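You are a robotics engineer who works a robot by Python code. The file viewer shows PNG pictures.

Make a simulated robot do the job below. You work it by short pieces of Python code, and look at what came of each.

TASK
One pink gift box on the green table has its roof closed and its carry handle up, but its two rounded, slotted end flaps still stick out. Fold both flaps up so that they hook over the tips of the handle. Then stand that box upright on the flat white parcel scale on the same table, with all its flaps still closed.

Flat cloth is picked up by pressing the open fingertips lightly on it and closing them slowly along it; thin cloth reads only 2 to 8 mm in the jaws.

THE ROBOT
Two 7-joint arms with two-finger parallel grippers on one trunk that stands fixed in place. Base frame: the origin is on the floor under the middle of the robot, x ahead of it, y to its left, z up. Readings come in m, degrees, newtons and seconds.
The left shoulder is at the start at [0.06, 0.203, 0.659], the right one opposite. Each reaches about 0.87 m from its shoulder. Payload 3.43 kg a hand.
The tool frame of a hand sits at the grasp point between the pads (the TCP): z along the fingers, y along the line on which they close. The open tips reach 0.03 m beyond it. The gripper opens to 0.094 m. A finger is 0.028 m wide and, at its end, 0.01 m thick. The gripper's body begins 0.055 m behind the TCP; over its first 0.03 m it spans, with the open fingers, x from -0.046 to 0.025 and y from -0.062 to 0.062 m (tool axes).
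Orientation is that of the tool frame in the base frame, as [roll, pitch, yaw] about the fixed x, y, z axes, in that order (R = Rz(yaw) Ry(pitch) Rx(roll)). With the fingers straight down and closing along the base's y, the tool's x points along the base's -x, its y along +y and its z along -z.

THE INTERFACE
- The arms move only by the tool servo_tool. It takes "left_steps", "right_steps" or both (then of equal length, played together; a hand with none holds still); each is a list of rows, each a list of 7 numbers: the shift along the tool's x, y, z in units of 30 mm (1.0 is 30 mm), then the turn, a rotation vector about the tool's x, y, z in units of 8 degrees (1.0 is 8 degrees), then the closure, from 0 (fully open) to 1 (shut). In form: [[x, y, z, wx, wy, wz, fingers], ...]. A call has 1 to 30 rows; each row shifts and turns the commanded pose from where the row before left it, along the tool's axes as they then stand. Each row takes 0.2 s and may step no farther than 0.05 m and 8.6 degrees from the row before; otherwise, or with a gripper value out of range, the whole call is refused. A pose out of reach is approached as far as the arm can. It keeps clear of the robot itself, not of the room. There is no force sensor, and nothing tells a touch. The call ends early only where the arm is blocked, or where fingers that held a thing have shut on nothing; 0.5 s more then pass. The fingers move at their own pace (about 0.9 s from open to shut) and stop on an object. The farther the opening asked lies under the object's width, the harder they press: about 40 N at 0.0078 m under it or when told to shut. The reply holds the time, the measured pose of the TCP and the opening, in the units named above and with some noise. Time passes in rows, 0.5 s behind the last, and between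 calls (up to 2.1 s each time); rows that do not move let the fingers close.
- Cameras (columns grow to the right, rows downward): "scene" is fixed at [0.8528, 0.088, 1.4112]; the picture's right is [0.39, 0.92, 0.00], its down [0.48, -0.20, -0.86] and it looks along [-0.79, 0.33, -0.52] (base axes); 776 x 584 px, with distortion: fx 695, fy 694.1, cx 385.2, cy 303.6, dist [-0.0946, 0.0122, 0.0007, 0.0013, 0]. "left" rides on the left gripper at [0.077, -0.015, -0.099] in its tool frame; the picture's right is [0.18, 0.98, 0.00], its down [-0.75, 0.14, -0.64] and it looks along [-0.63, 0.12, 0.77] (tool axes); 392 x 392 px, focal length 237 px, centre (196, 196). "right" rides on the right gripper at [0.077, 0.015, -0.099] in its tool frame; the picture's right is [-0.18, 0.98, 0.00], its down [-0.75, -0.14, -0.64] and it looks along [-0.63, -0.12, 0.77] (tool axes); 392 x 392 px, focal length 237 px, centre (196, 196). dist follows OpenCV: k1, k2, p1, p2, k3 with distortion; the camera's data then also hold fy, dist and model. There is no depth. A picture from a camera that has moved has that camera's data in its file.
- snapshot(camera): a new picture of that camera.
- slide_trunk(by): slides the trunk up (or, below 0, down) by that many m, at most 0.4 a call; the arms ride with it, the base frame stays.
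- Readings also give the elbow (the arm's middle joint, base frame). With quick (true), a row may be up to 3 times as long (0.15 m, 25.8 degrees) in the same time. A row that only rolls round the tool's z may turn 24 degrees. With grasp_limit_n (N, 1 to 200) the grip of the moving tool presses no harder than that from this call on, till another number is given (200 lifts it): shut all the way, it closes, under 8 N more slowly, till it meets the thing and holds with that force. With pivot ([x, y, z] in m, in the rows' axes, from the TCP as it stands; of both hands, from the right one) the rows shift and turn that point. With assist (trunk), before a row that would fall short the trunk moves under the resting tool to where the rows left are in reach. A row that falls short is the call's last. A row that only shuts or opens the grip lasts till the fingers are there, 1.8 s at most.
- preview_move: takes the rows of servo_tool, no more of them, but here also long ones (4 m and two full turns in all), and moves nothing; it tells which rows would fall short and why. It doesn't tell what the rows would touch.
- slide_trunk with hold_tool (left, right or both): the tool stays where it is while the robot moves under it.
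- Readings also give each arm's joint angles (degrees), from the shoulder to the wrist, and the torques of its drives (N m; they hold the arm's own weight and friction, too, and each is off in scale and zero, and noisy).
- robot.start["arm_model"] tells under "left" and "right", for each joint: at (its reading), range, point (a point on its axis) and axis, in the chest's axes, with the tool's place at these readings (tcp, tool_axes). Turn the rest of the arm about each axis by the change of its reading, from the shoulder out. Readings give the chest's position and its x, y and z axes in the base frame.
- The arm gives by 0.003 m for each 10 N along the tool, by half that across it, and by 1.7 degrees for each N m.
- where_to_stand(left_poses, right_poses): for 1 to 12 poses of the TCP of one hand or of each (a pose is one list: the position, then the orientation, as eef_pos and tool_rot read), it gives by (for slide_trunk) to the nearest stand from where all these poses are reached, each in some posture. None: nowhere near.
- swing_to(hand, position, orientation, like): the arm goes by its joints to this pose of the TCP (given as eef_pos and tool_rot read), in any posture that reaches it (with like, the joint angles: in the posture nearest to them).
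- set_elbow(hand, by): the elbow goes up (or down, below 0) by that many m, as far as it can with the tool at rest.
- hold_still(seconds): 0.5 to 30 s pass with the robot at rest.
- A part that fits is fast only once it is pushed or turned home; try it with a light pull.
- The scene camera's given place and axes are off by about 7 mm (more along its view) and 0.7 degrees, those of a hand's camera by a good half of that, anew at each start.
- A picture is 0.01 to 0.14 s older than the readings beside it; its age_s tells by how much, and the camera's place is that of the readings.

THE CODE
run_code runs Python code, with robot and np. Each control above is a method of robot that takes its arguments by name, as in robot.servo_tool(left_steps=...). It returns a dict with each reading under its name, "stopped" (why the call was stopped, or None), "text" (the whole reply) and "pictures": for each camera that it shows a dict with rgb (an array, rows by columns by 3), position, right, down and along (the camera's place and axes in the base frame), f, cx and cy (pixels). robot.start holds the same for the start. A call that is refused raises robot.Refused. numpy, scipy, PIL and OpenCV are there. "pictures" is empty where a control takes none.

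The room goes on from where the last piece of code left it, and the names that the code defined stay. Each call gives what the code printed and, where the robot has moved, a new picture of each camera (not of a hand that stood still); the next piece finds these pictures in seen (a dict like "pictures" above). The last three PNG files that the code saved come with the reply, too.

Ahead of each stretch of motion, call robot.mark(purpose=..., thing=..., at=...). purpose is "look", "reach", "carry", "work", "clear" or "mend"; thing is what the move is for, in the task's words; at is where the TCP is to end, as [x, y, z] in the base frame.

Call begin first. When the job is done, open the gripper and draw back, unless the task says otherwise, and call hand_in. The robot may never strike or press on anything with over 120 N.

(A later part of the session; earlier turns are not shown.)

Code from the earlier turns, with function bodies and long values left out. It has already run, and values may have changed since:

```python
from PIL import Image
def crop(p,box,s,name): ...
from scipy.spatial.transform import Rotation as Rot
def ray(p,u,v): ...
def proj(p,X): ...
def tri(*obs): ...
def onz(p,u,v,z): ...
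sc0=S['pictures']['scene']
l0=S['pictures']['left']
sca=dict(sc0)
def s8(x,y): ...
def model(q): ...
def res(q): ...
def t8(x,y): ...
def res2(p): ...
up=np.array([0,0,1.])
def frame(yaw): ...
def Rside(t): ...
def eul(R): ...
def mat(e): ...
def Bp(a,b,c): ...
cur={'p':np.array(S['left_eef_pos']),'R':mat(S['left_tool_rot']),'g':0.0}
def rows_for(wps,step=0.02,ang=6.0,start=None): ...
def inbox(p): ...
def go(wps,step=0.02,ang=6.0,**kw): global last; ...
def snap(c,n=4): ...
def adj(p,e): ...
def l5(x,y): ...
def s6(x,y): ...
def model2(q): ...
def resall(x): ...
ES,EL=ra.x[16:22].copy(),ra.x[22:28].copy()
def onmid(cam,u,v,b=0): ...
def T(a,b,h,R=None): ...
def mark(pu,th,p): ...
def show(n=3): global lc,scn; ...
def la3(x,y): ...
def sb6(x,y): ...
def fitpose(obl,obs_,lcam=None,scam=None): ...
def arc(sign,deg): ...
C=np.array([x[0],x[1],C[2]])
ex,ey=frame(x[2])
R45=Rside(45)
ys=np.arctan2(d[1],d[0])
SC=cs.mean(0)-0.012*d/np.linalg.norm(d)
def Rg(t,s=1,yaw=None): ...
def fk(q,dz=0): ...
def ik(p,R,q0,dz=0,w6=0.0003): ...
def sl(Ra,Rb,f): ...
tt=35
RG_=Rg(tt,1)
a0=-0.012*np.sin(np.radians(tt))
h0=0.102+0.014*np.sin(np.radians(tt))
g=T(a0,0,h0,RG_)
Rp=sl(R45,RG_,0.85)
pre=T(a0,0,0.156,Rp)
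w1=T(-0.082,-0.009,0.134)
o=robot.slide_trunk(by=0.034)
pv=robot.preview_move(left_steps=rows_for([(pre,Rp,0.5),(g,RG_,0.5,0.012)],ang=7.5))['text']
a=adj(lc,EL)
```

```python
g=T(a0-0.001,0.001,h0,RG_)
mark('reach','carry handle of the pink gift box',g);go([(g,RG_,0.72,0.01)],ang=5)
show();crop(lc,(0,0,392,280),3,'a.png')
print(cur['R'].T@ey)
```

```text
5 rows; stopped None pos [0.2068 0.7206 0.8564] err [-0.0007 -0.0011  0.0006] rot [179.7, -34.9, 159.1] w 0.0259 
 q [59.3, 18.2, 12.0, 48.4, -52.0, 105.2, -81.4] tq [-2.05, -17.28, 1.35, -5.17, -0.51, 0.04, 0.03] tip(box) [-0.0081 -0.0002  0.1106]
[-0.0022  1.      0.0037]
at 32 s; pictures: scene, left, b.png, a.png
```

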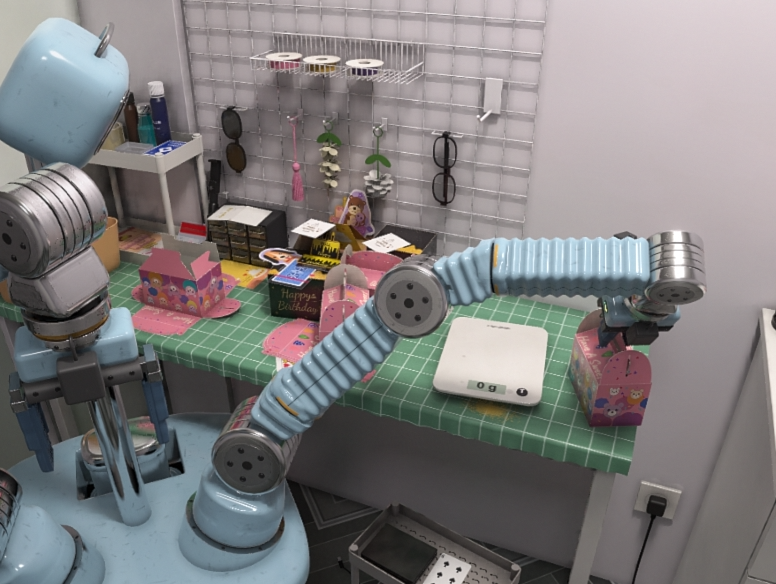

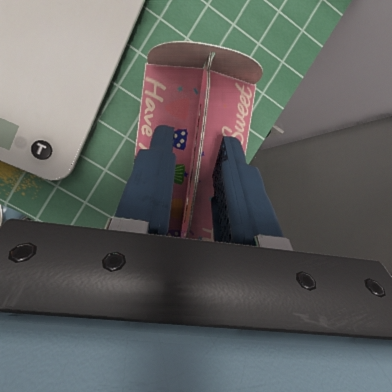

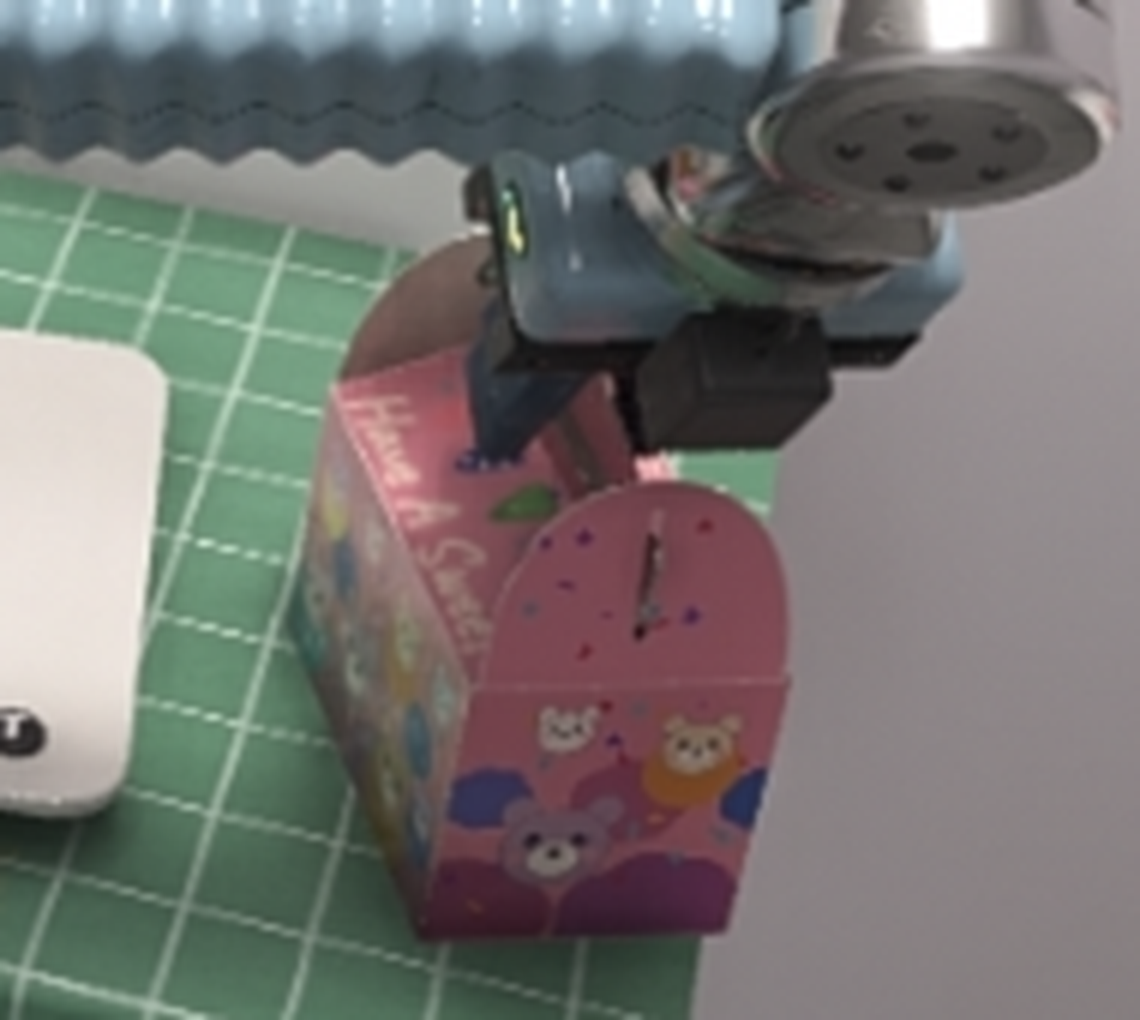

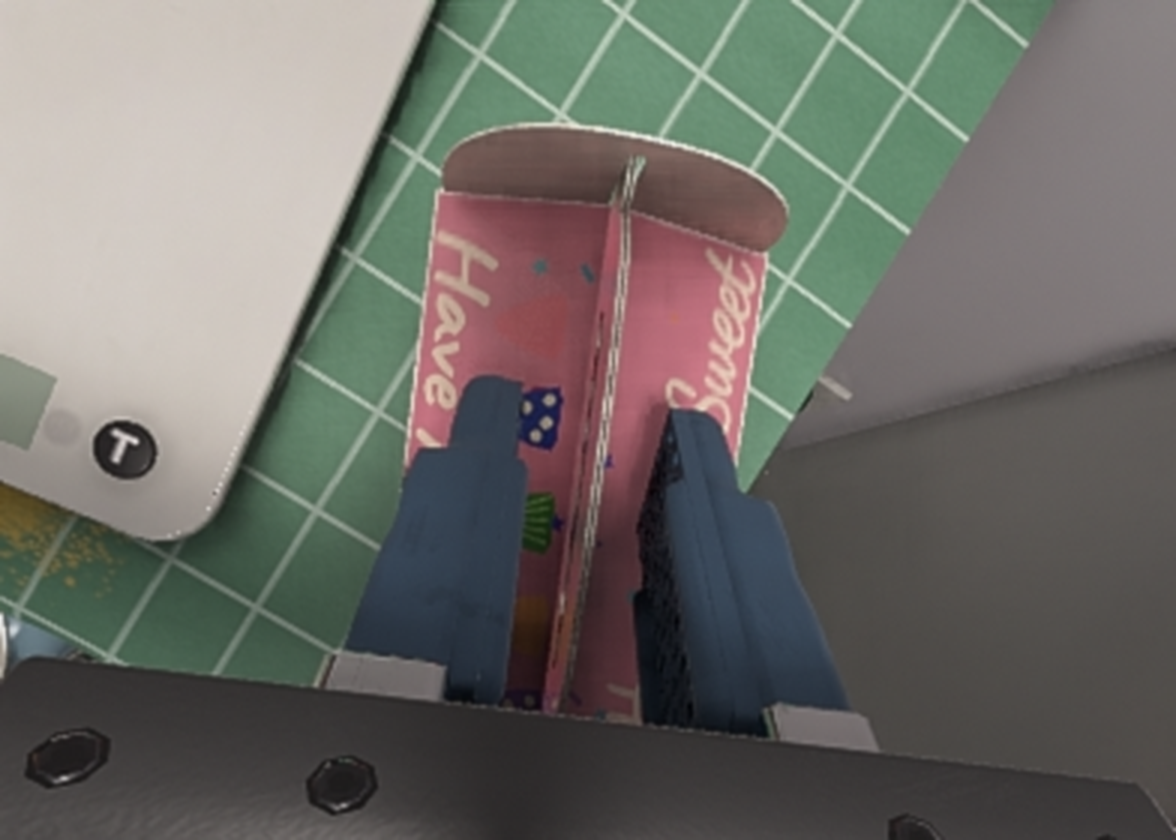

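```python
mark('reach','carry handle of the pink gift box',cur['p'])
o=robot.servo_tool(left_steps=[[0,0,0,0,0,0,1.0]],grasp_limit_n=20)
cur.update(p=np.array(o['left_eef_pos']),R=mat(o['left_tool_rot']),g=1.0);print(o['left_gripper_width'],o['stopped'],cur['p'])
lg=snap('left',2)
G,GR=cur['p'].copy(),cur['R'].copy()
Rz=Rot.from_rotvec(up*(ys-np.arctan2(ex[1],ex[0]))).as_matrix()
PR=Rz@GR;PL=SC+Rz@(G-C);dv=(PL-G)*[1,1,0];print(PL)
w1=[(G+0.018*up+0.02*dv,GR,1.0,0.007),(G+0.042*up+0.14*dv,sl(GR,PR,0.1),1.0,0.012)]
w2=[(G+0.048*up+0.5*dv,sl(GR,PR,0.5),1.0,0.018),(PL+0.026*up-0.08*dv,PR,1.0,0.018),(PL+0.012*up,PR,1.0,0.008)]
pv=robot.preview_move(left_steps=rows_for(w1+w2))['text'];print(pv)
if 'every row' in pv:
    mark('carry','pink gift box to the parcel scale',PL);go(w1)
show();crop(lc,(0,0,392,280),3,'a.png');crop(lg,(0,0,392,280),3,'c.png')
```

```text
0.005 None [0.2086 0.7215 0.8561]
[0.054  0.6088 0.8744]
every row is in reach
6 rows; stopped None pos [0.1858 0.7056 0.8981] err [-0.0012 -0.0001  0.    ] rot [179.5, -35.0, 158.0] w 0.005 
 q [59.3, 14.1, 11.4, 47.3, -52.3, 107.6, -86.5] tq [-2.57, -15.76, 0.87, -5.41, -0.71, 0.14, -0.03] tip(box) [-0.0223 -0.0213  0.1523]
at 35 s; pictures: scene, left, b.png, a.png, c.png
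```

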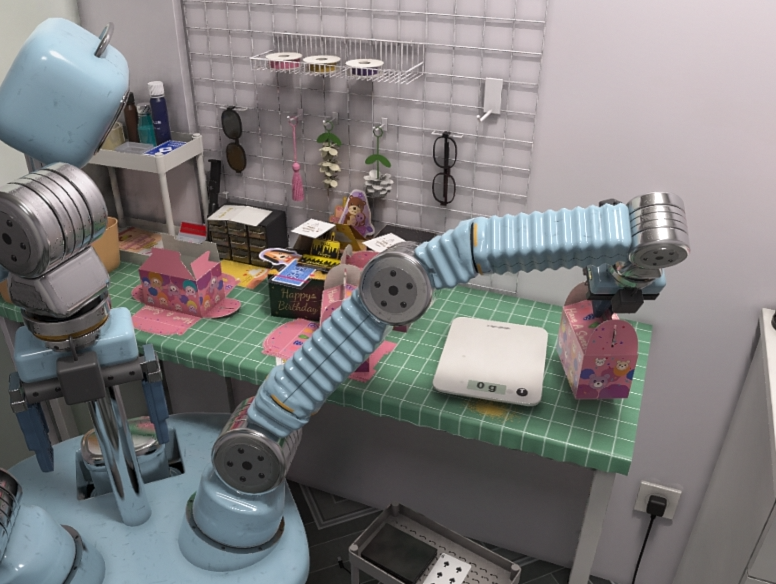

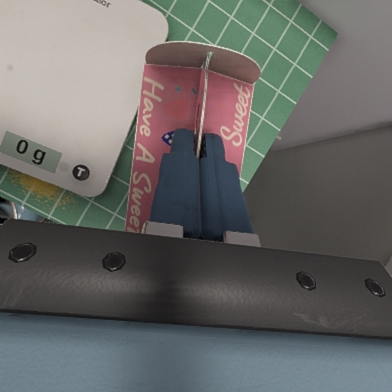

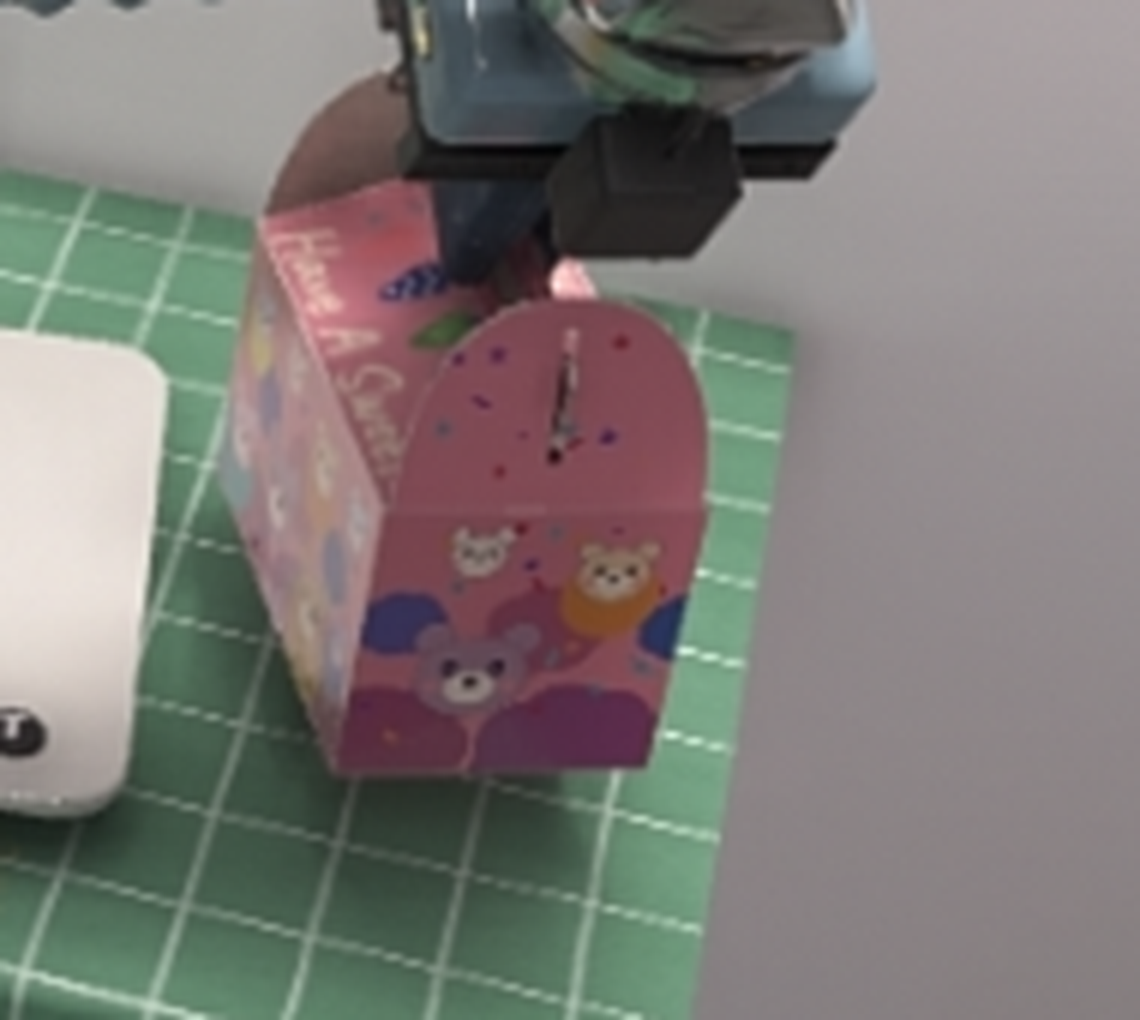

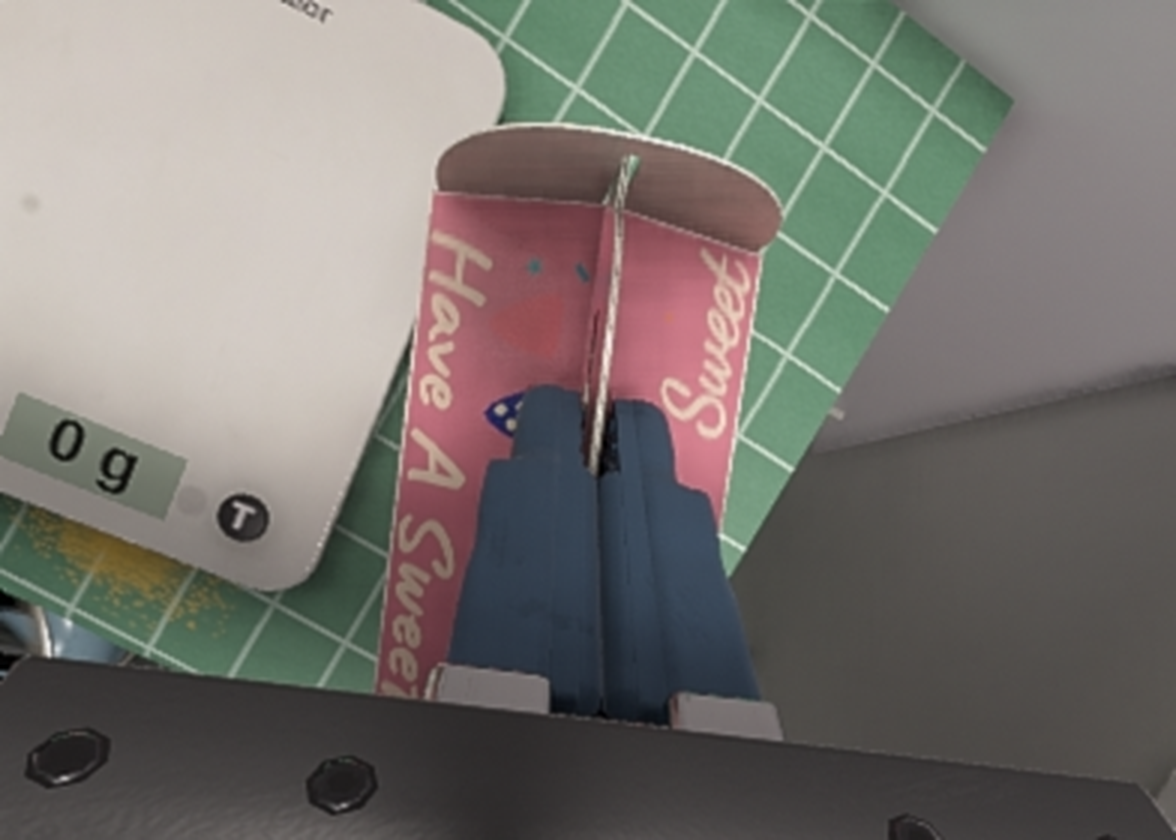

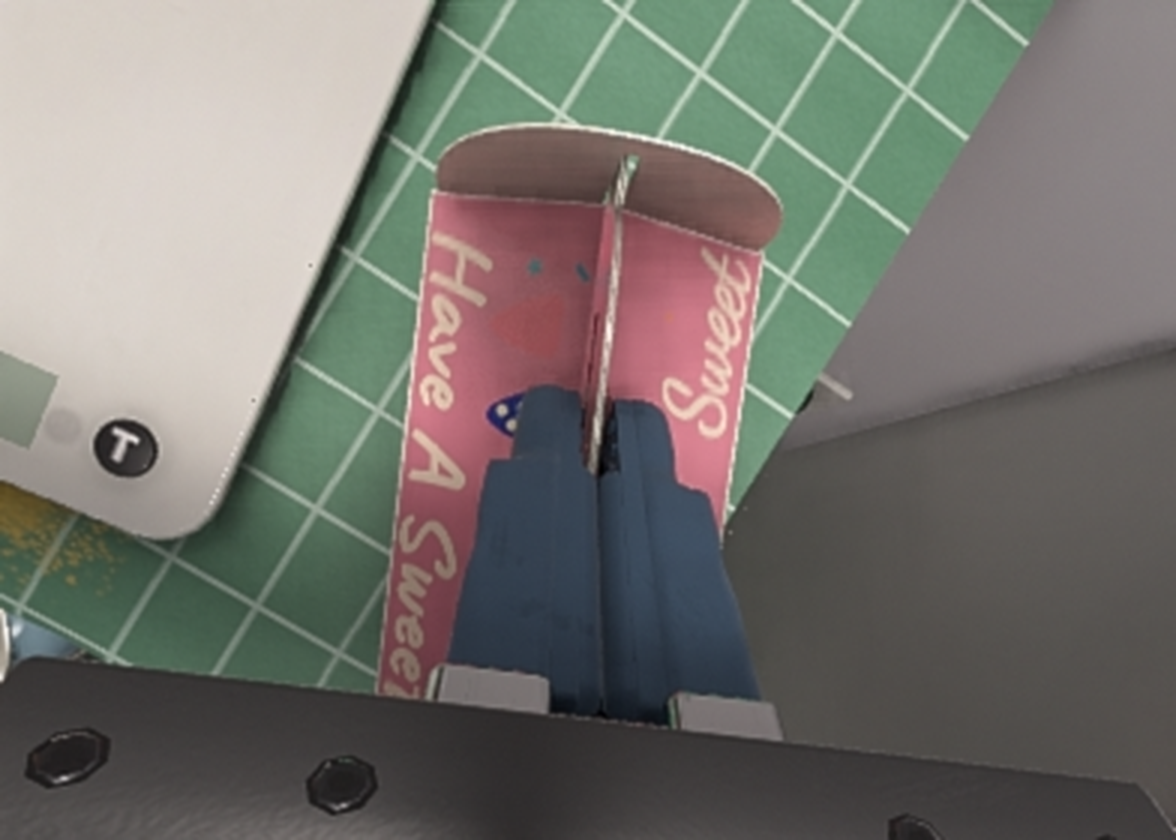

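```python
lh=lc
mark('carry','pink gift box to the parcel scale',PL);go(w2+[(PL+0.004*up,PR,1.0,0.004)])
def show2(n=3):
    global lc,scn
    lc=snap('left',n);scn=snap('scene',n);crop(lc,(0,0,392,280),3,'a.png');crop(scn,(400,240,590,430),5.5,'b.png')
show2()
```

```text
14 rows; stopped None pos [0.0537 0.6074 0.8781] err [-0.0003 -0.0014 -0.0003] rot [-179.8, -35.2, 142.9] w 0.005 
 q [69.8, -20.8, 2.5, 96.3, -41.3, 78.2, -100.0] tq [-0.6, -7.8, 1.06, -6.1, -0.66, -0.18, 0.07] tip(box) [-0.1098 -0.1562  0.1324]
at 39 s; pictures: scene, left, a.png, b.png
```

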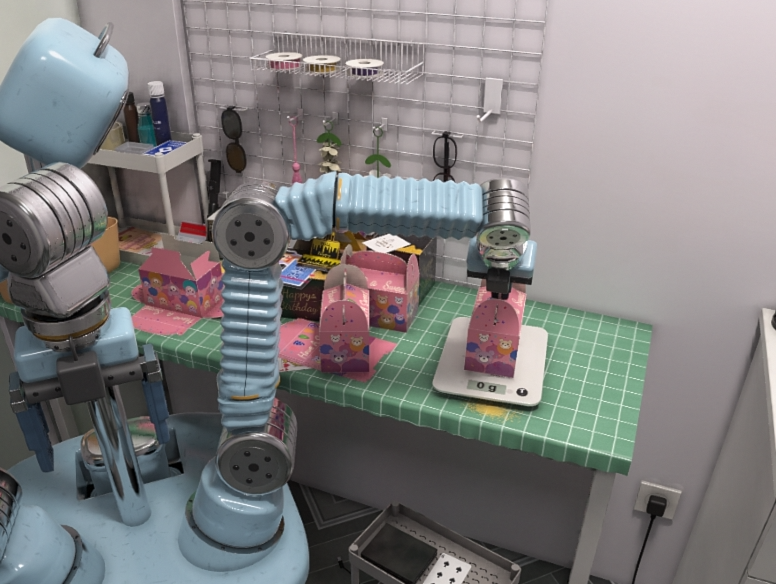

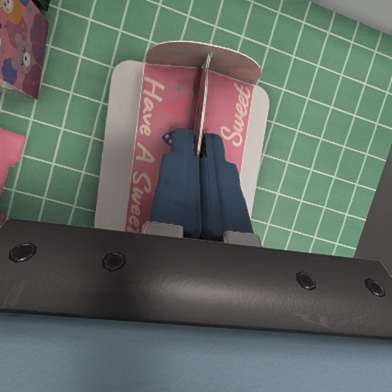

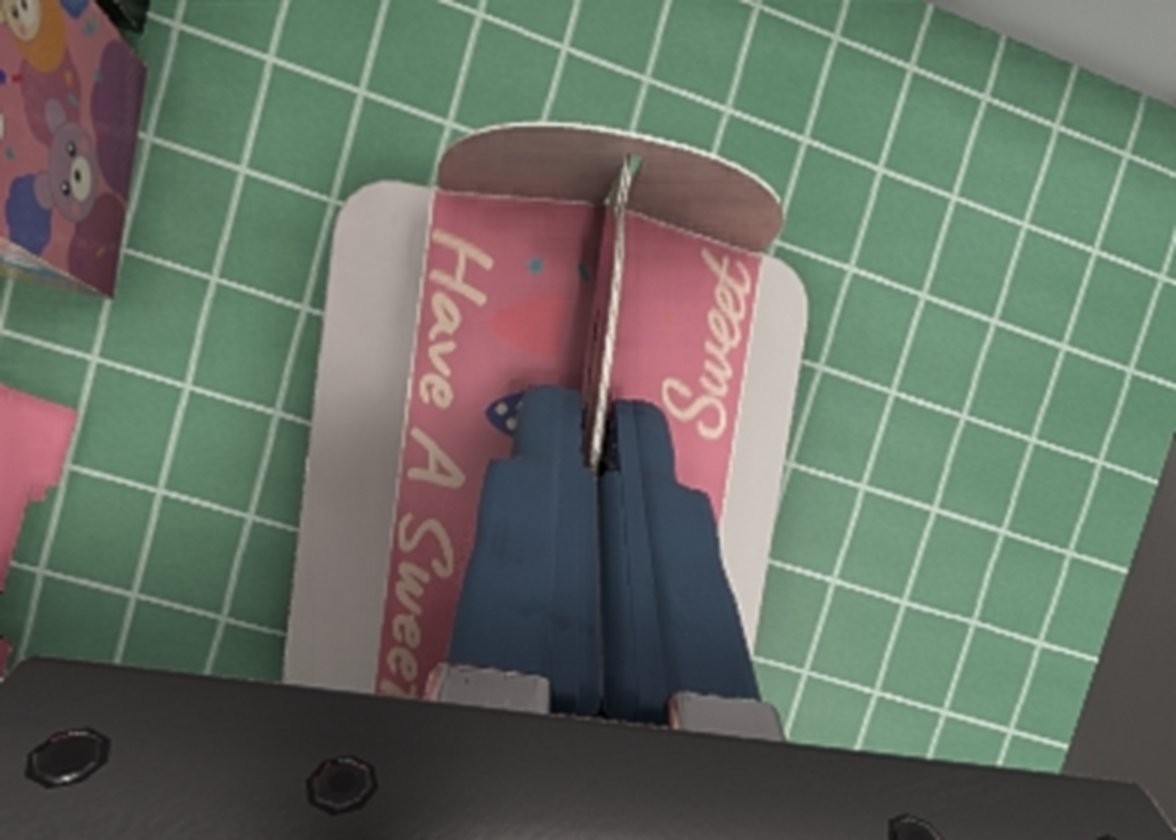

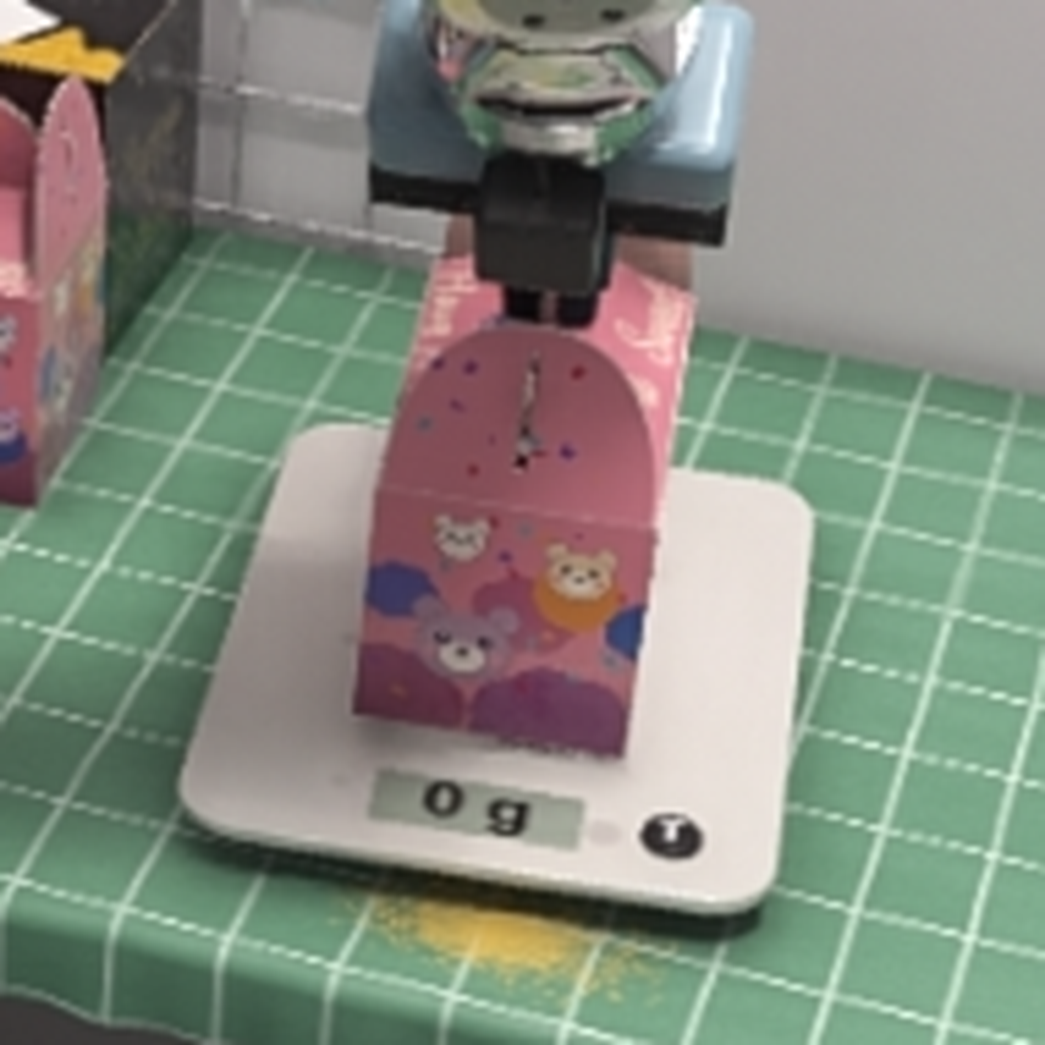

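```python
tg=cur['p']-0.0042*up
mark('carry','pink gift box to the parcel scale',tg);go([(tg,cur['R'],1.0,0.002)]);show2()
```

```text
3 rows; stopped None pos [0.054  0.6081 0.8747] err [0.0003 0.0007 0.0008] rot [-179.8, -35.2, 142.9] w 0.005 
 q [69.7, -20.8, 2.4, 97.0, -41.4, 77.6, -99.6] tq [-0.27, -7.72, 0.7, -5.88, -0.68, -0.17, 0.04] tip(box) [-0.1098 -0.1555  0.129 ]
at 40 s; pictures: scene, left, a.png, b.png
```

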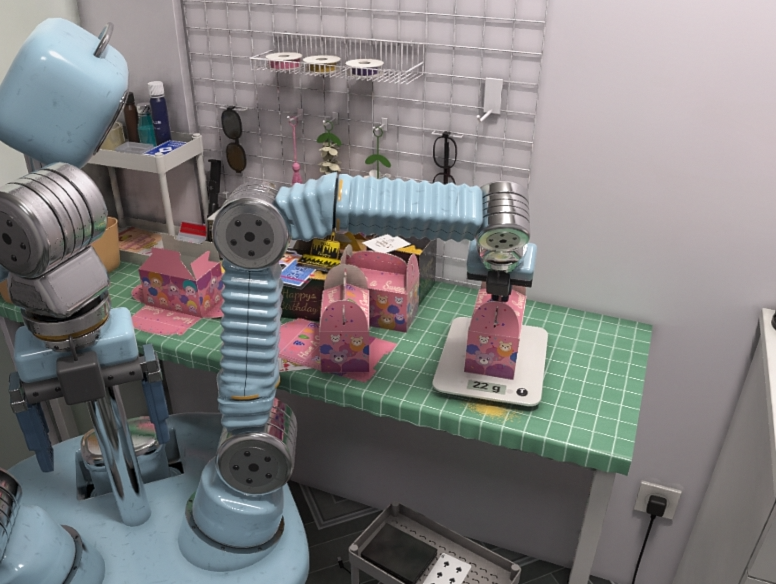

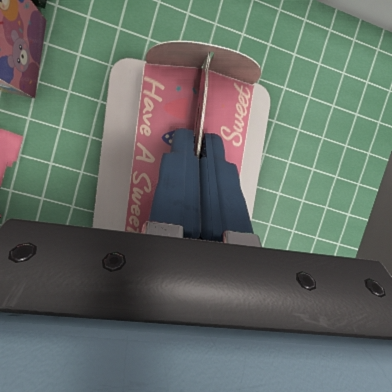

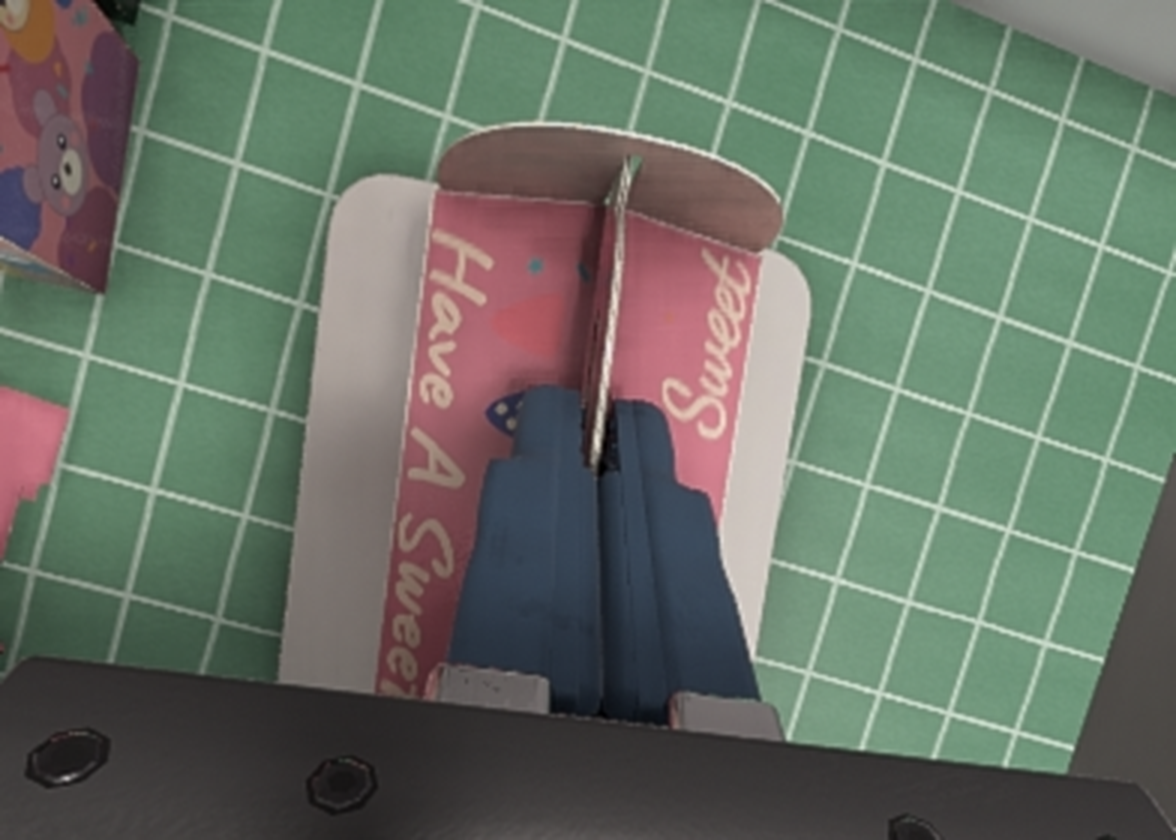

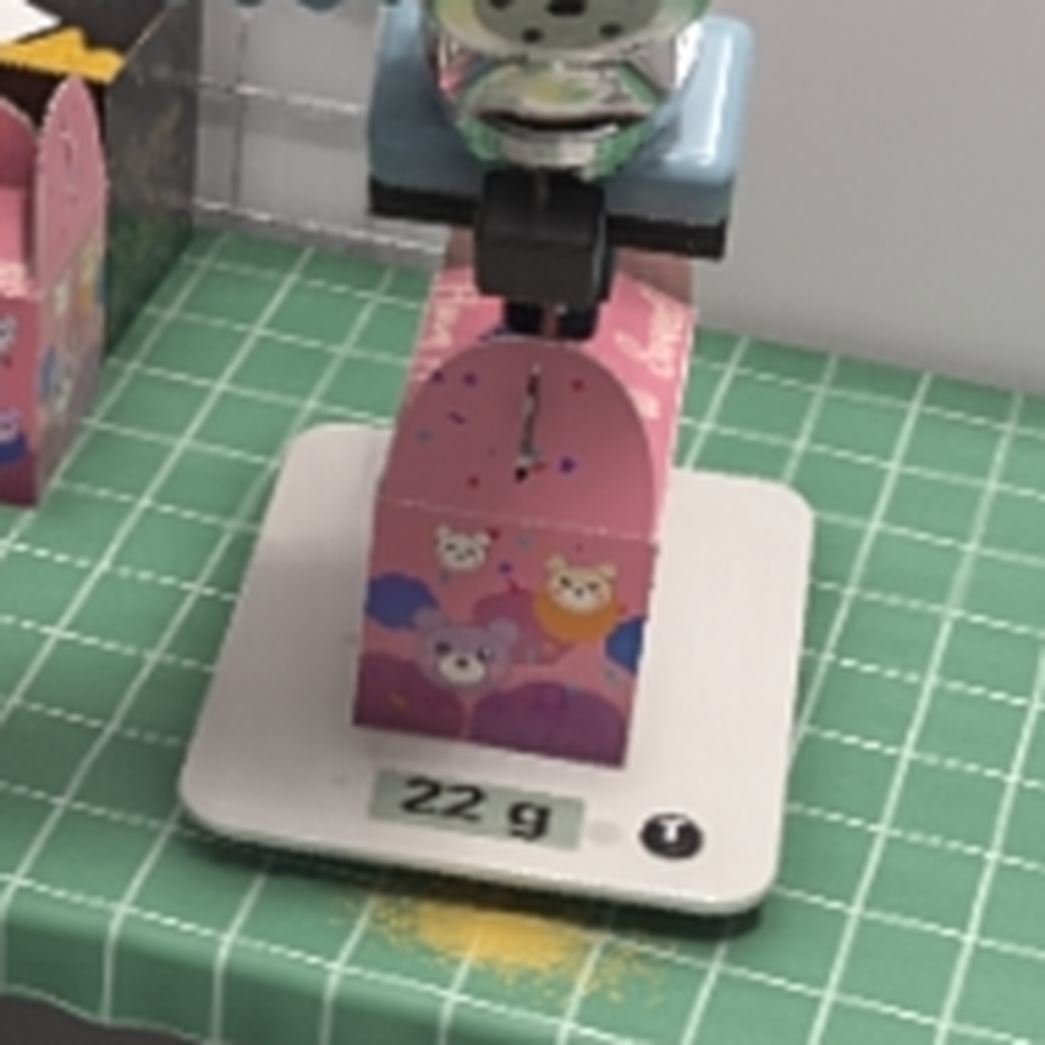

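```python
p,R=cur['p'].copy(),cur['R'].copy();e1,e2=frame(ys)
end=p+0.11*up+0.03*e1-0.05*e2
w=[(p,R,0.6),(p+0.02*up+0.004*e1,R,0.45,0.01),(p+0.06*up+0.015*e1,R,0.2,0.02),(end,R,0.0,0.02)]
pv=robot.preview_move(left_steps=rows_for(w))['text'];print(pv)
if 'every row' in pv:
    mark('clear','pink gift box on the parcel scale',end);go(w)
show2(4);crop(lc,(130,90,330,270),5.5,'a.png')
d=np.abs(scn['rgb'].astype(int)-sca['rgb'].astype(int)).max(2);Image.fromarray(np.clip(d*3,0,255).astype(np.uint8)).save('c.png')
```

```text
every row is in reach
11 rows; stopped None pos [0.0467 0.5512 0.9839] err [-0.0012  0.0011 -0.0008] rot [-179.7, -35.2, 142.7] w 0.0937 
 q [69.2, -26.3, 6.3, 83.1, -40.6, 95.1, -109.1] tq [-0.22, -5.72, 0.58, -5.4, -0.58, -0.25, -0.02] tip(box) [-0.0961 -0.2112  0.2382]
at 43 s; pictures: scene, left, b.png, a.png, c.png
```

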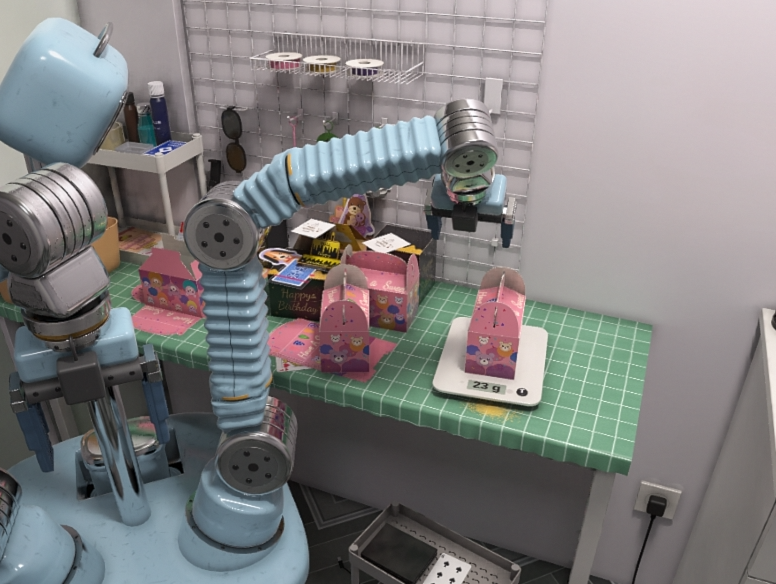

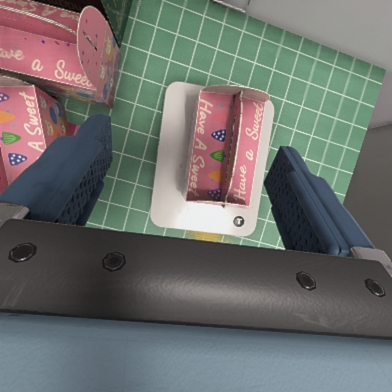

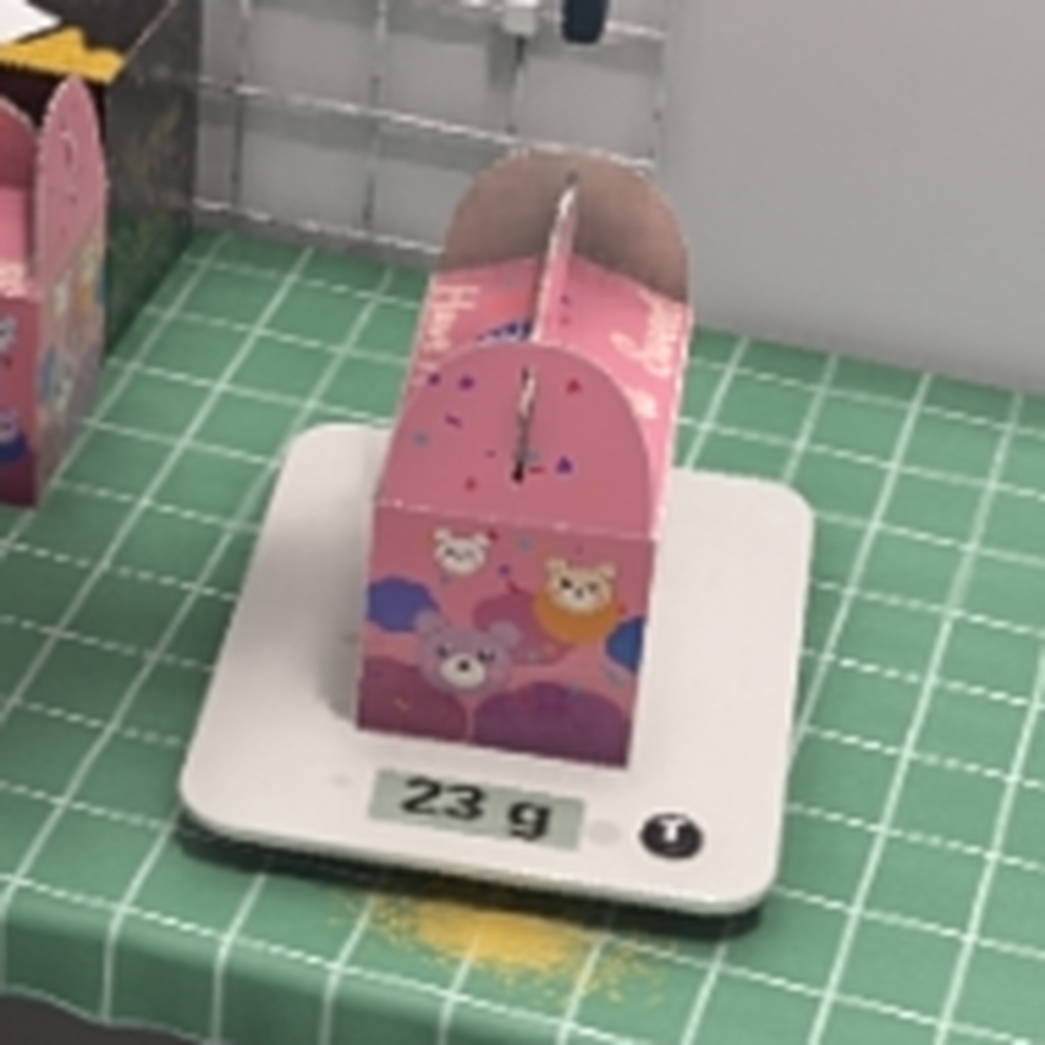

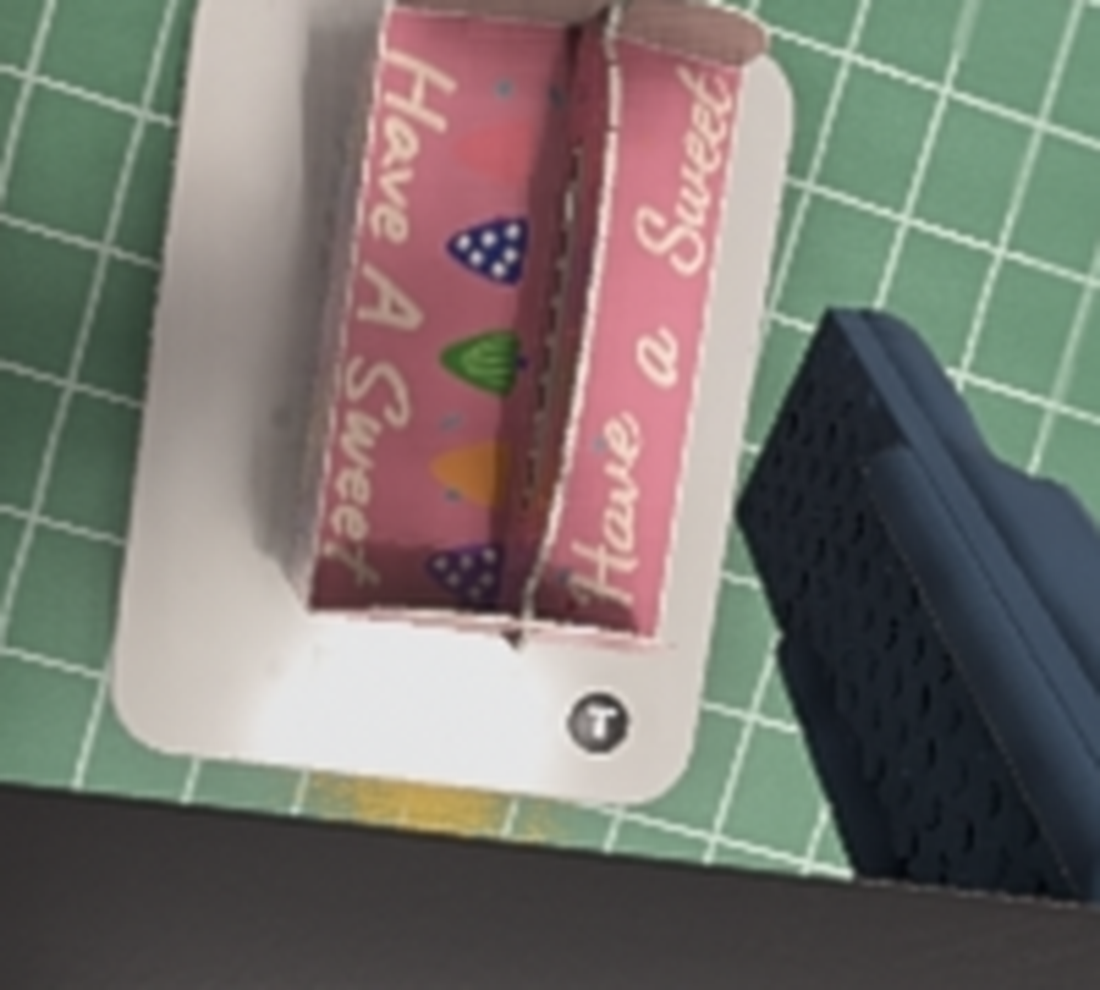

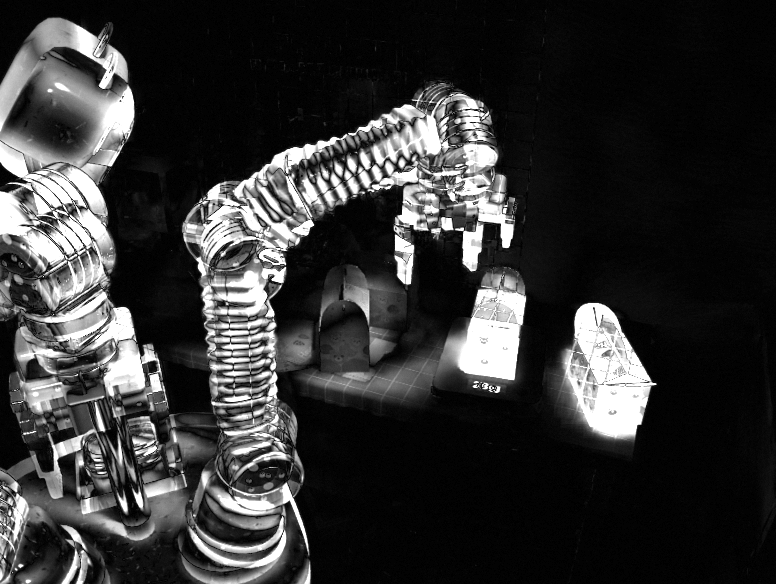

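Request:
hand_in()

```text
Handed in.
```

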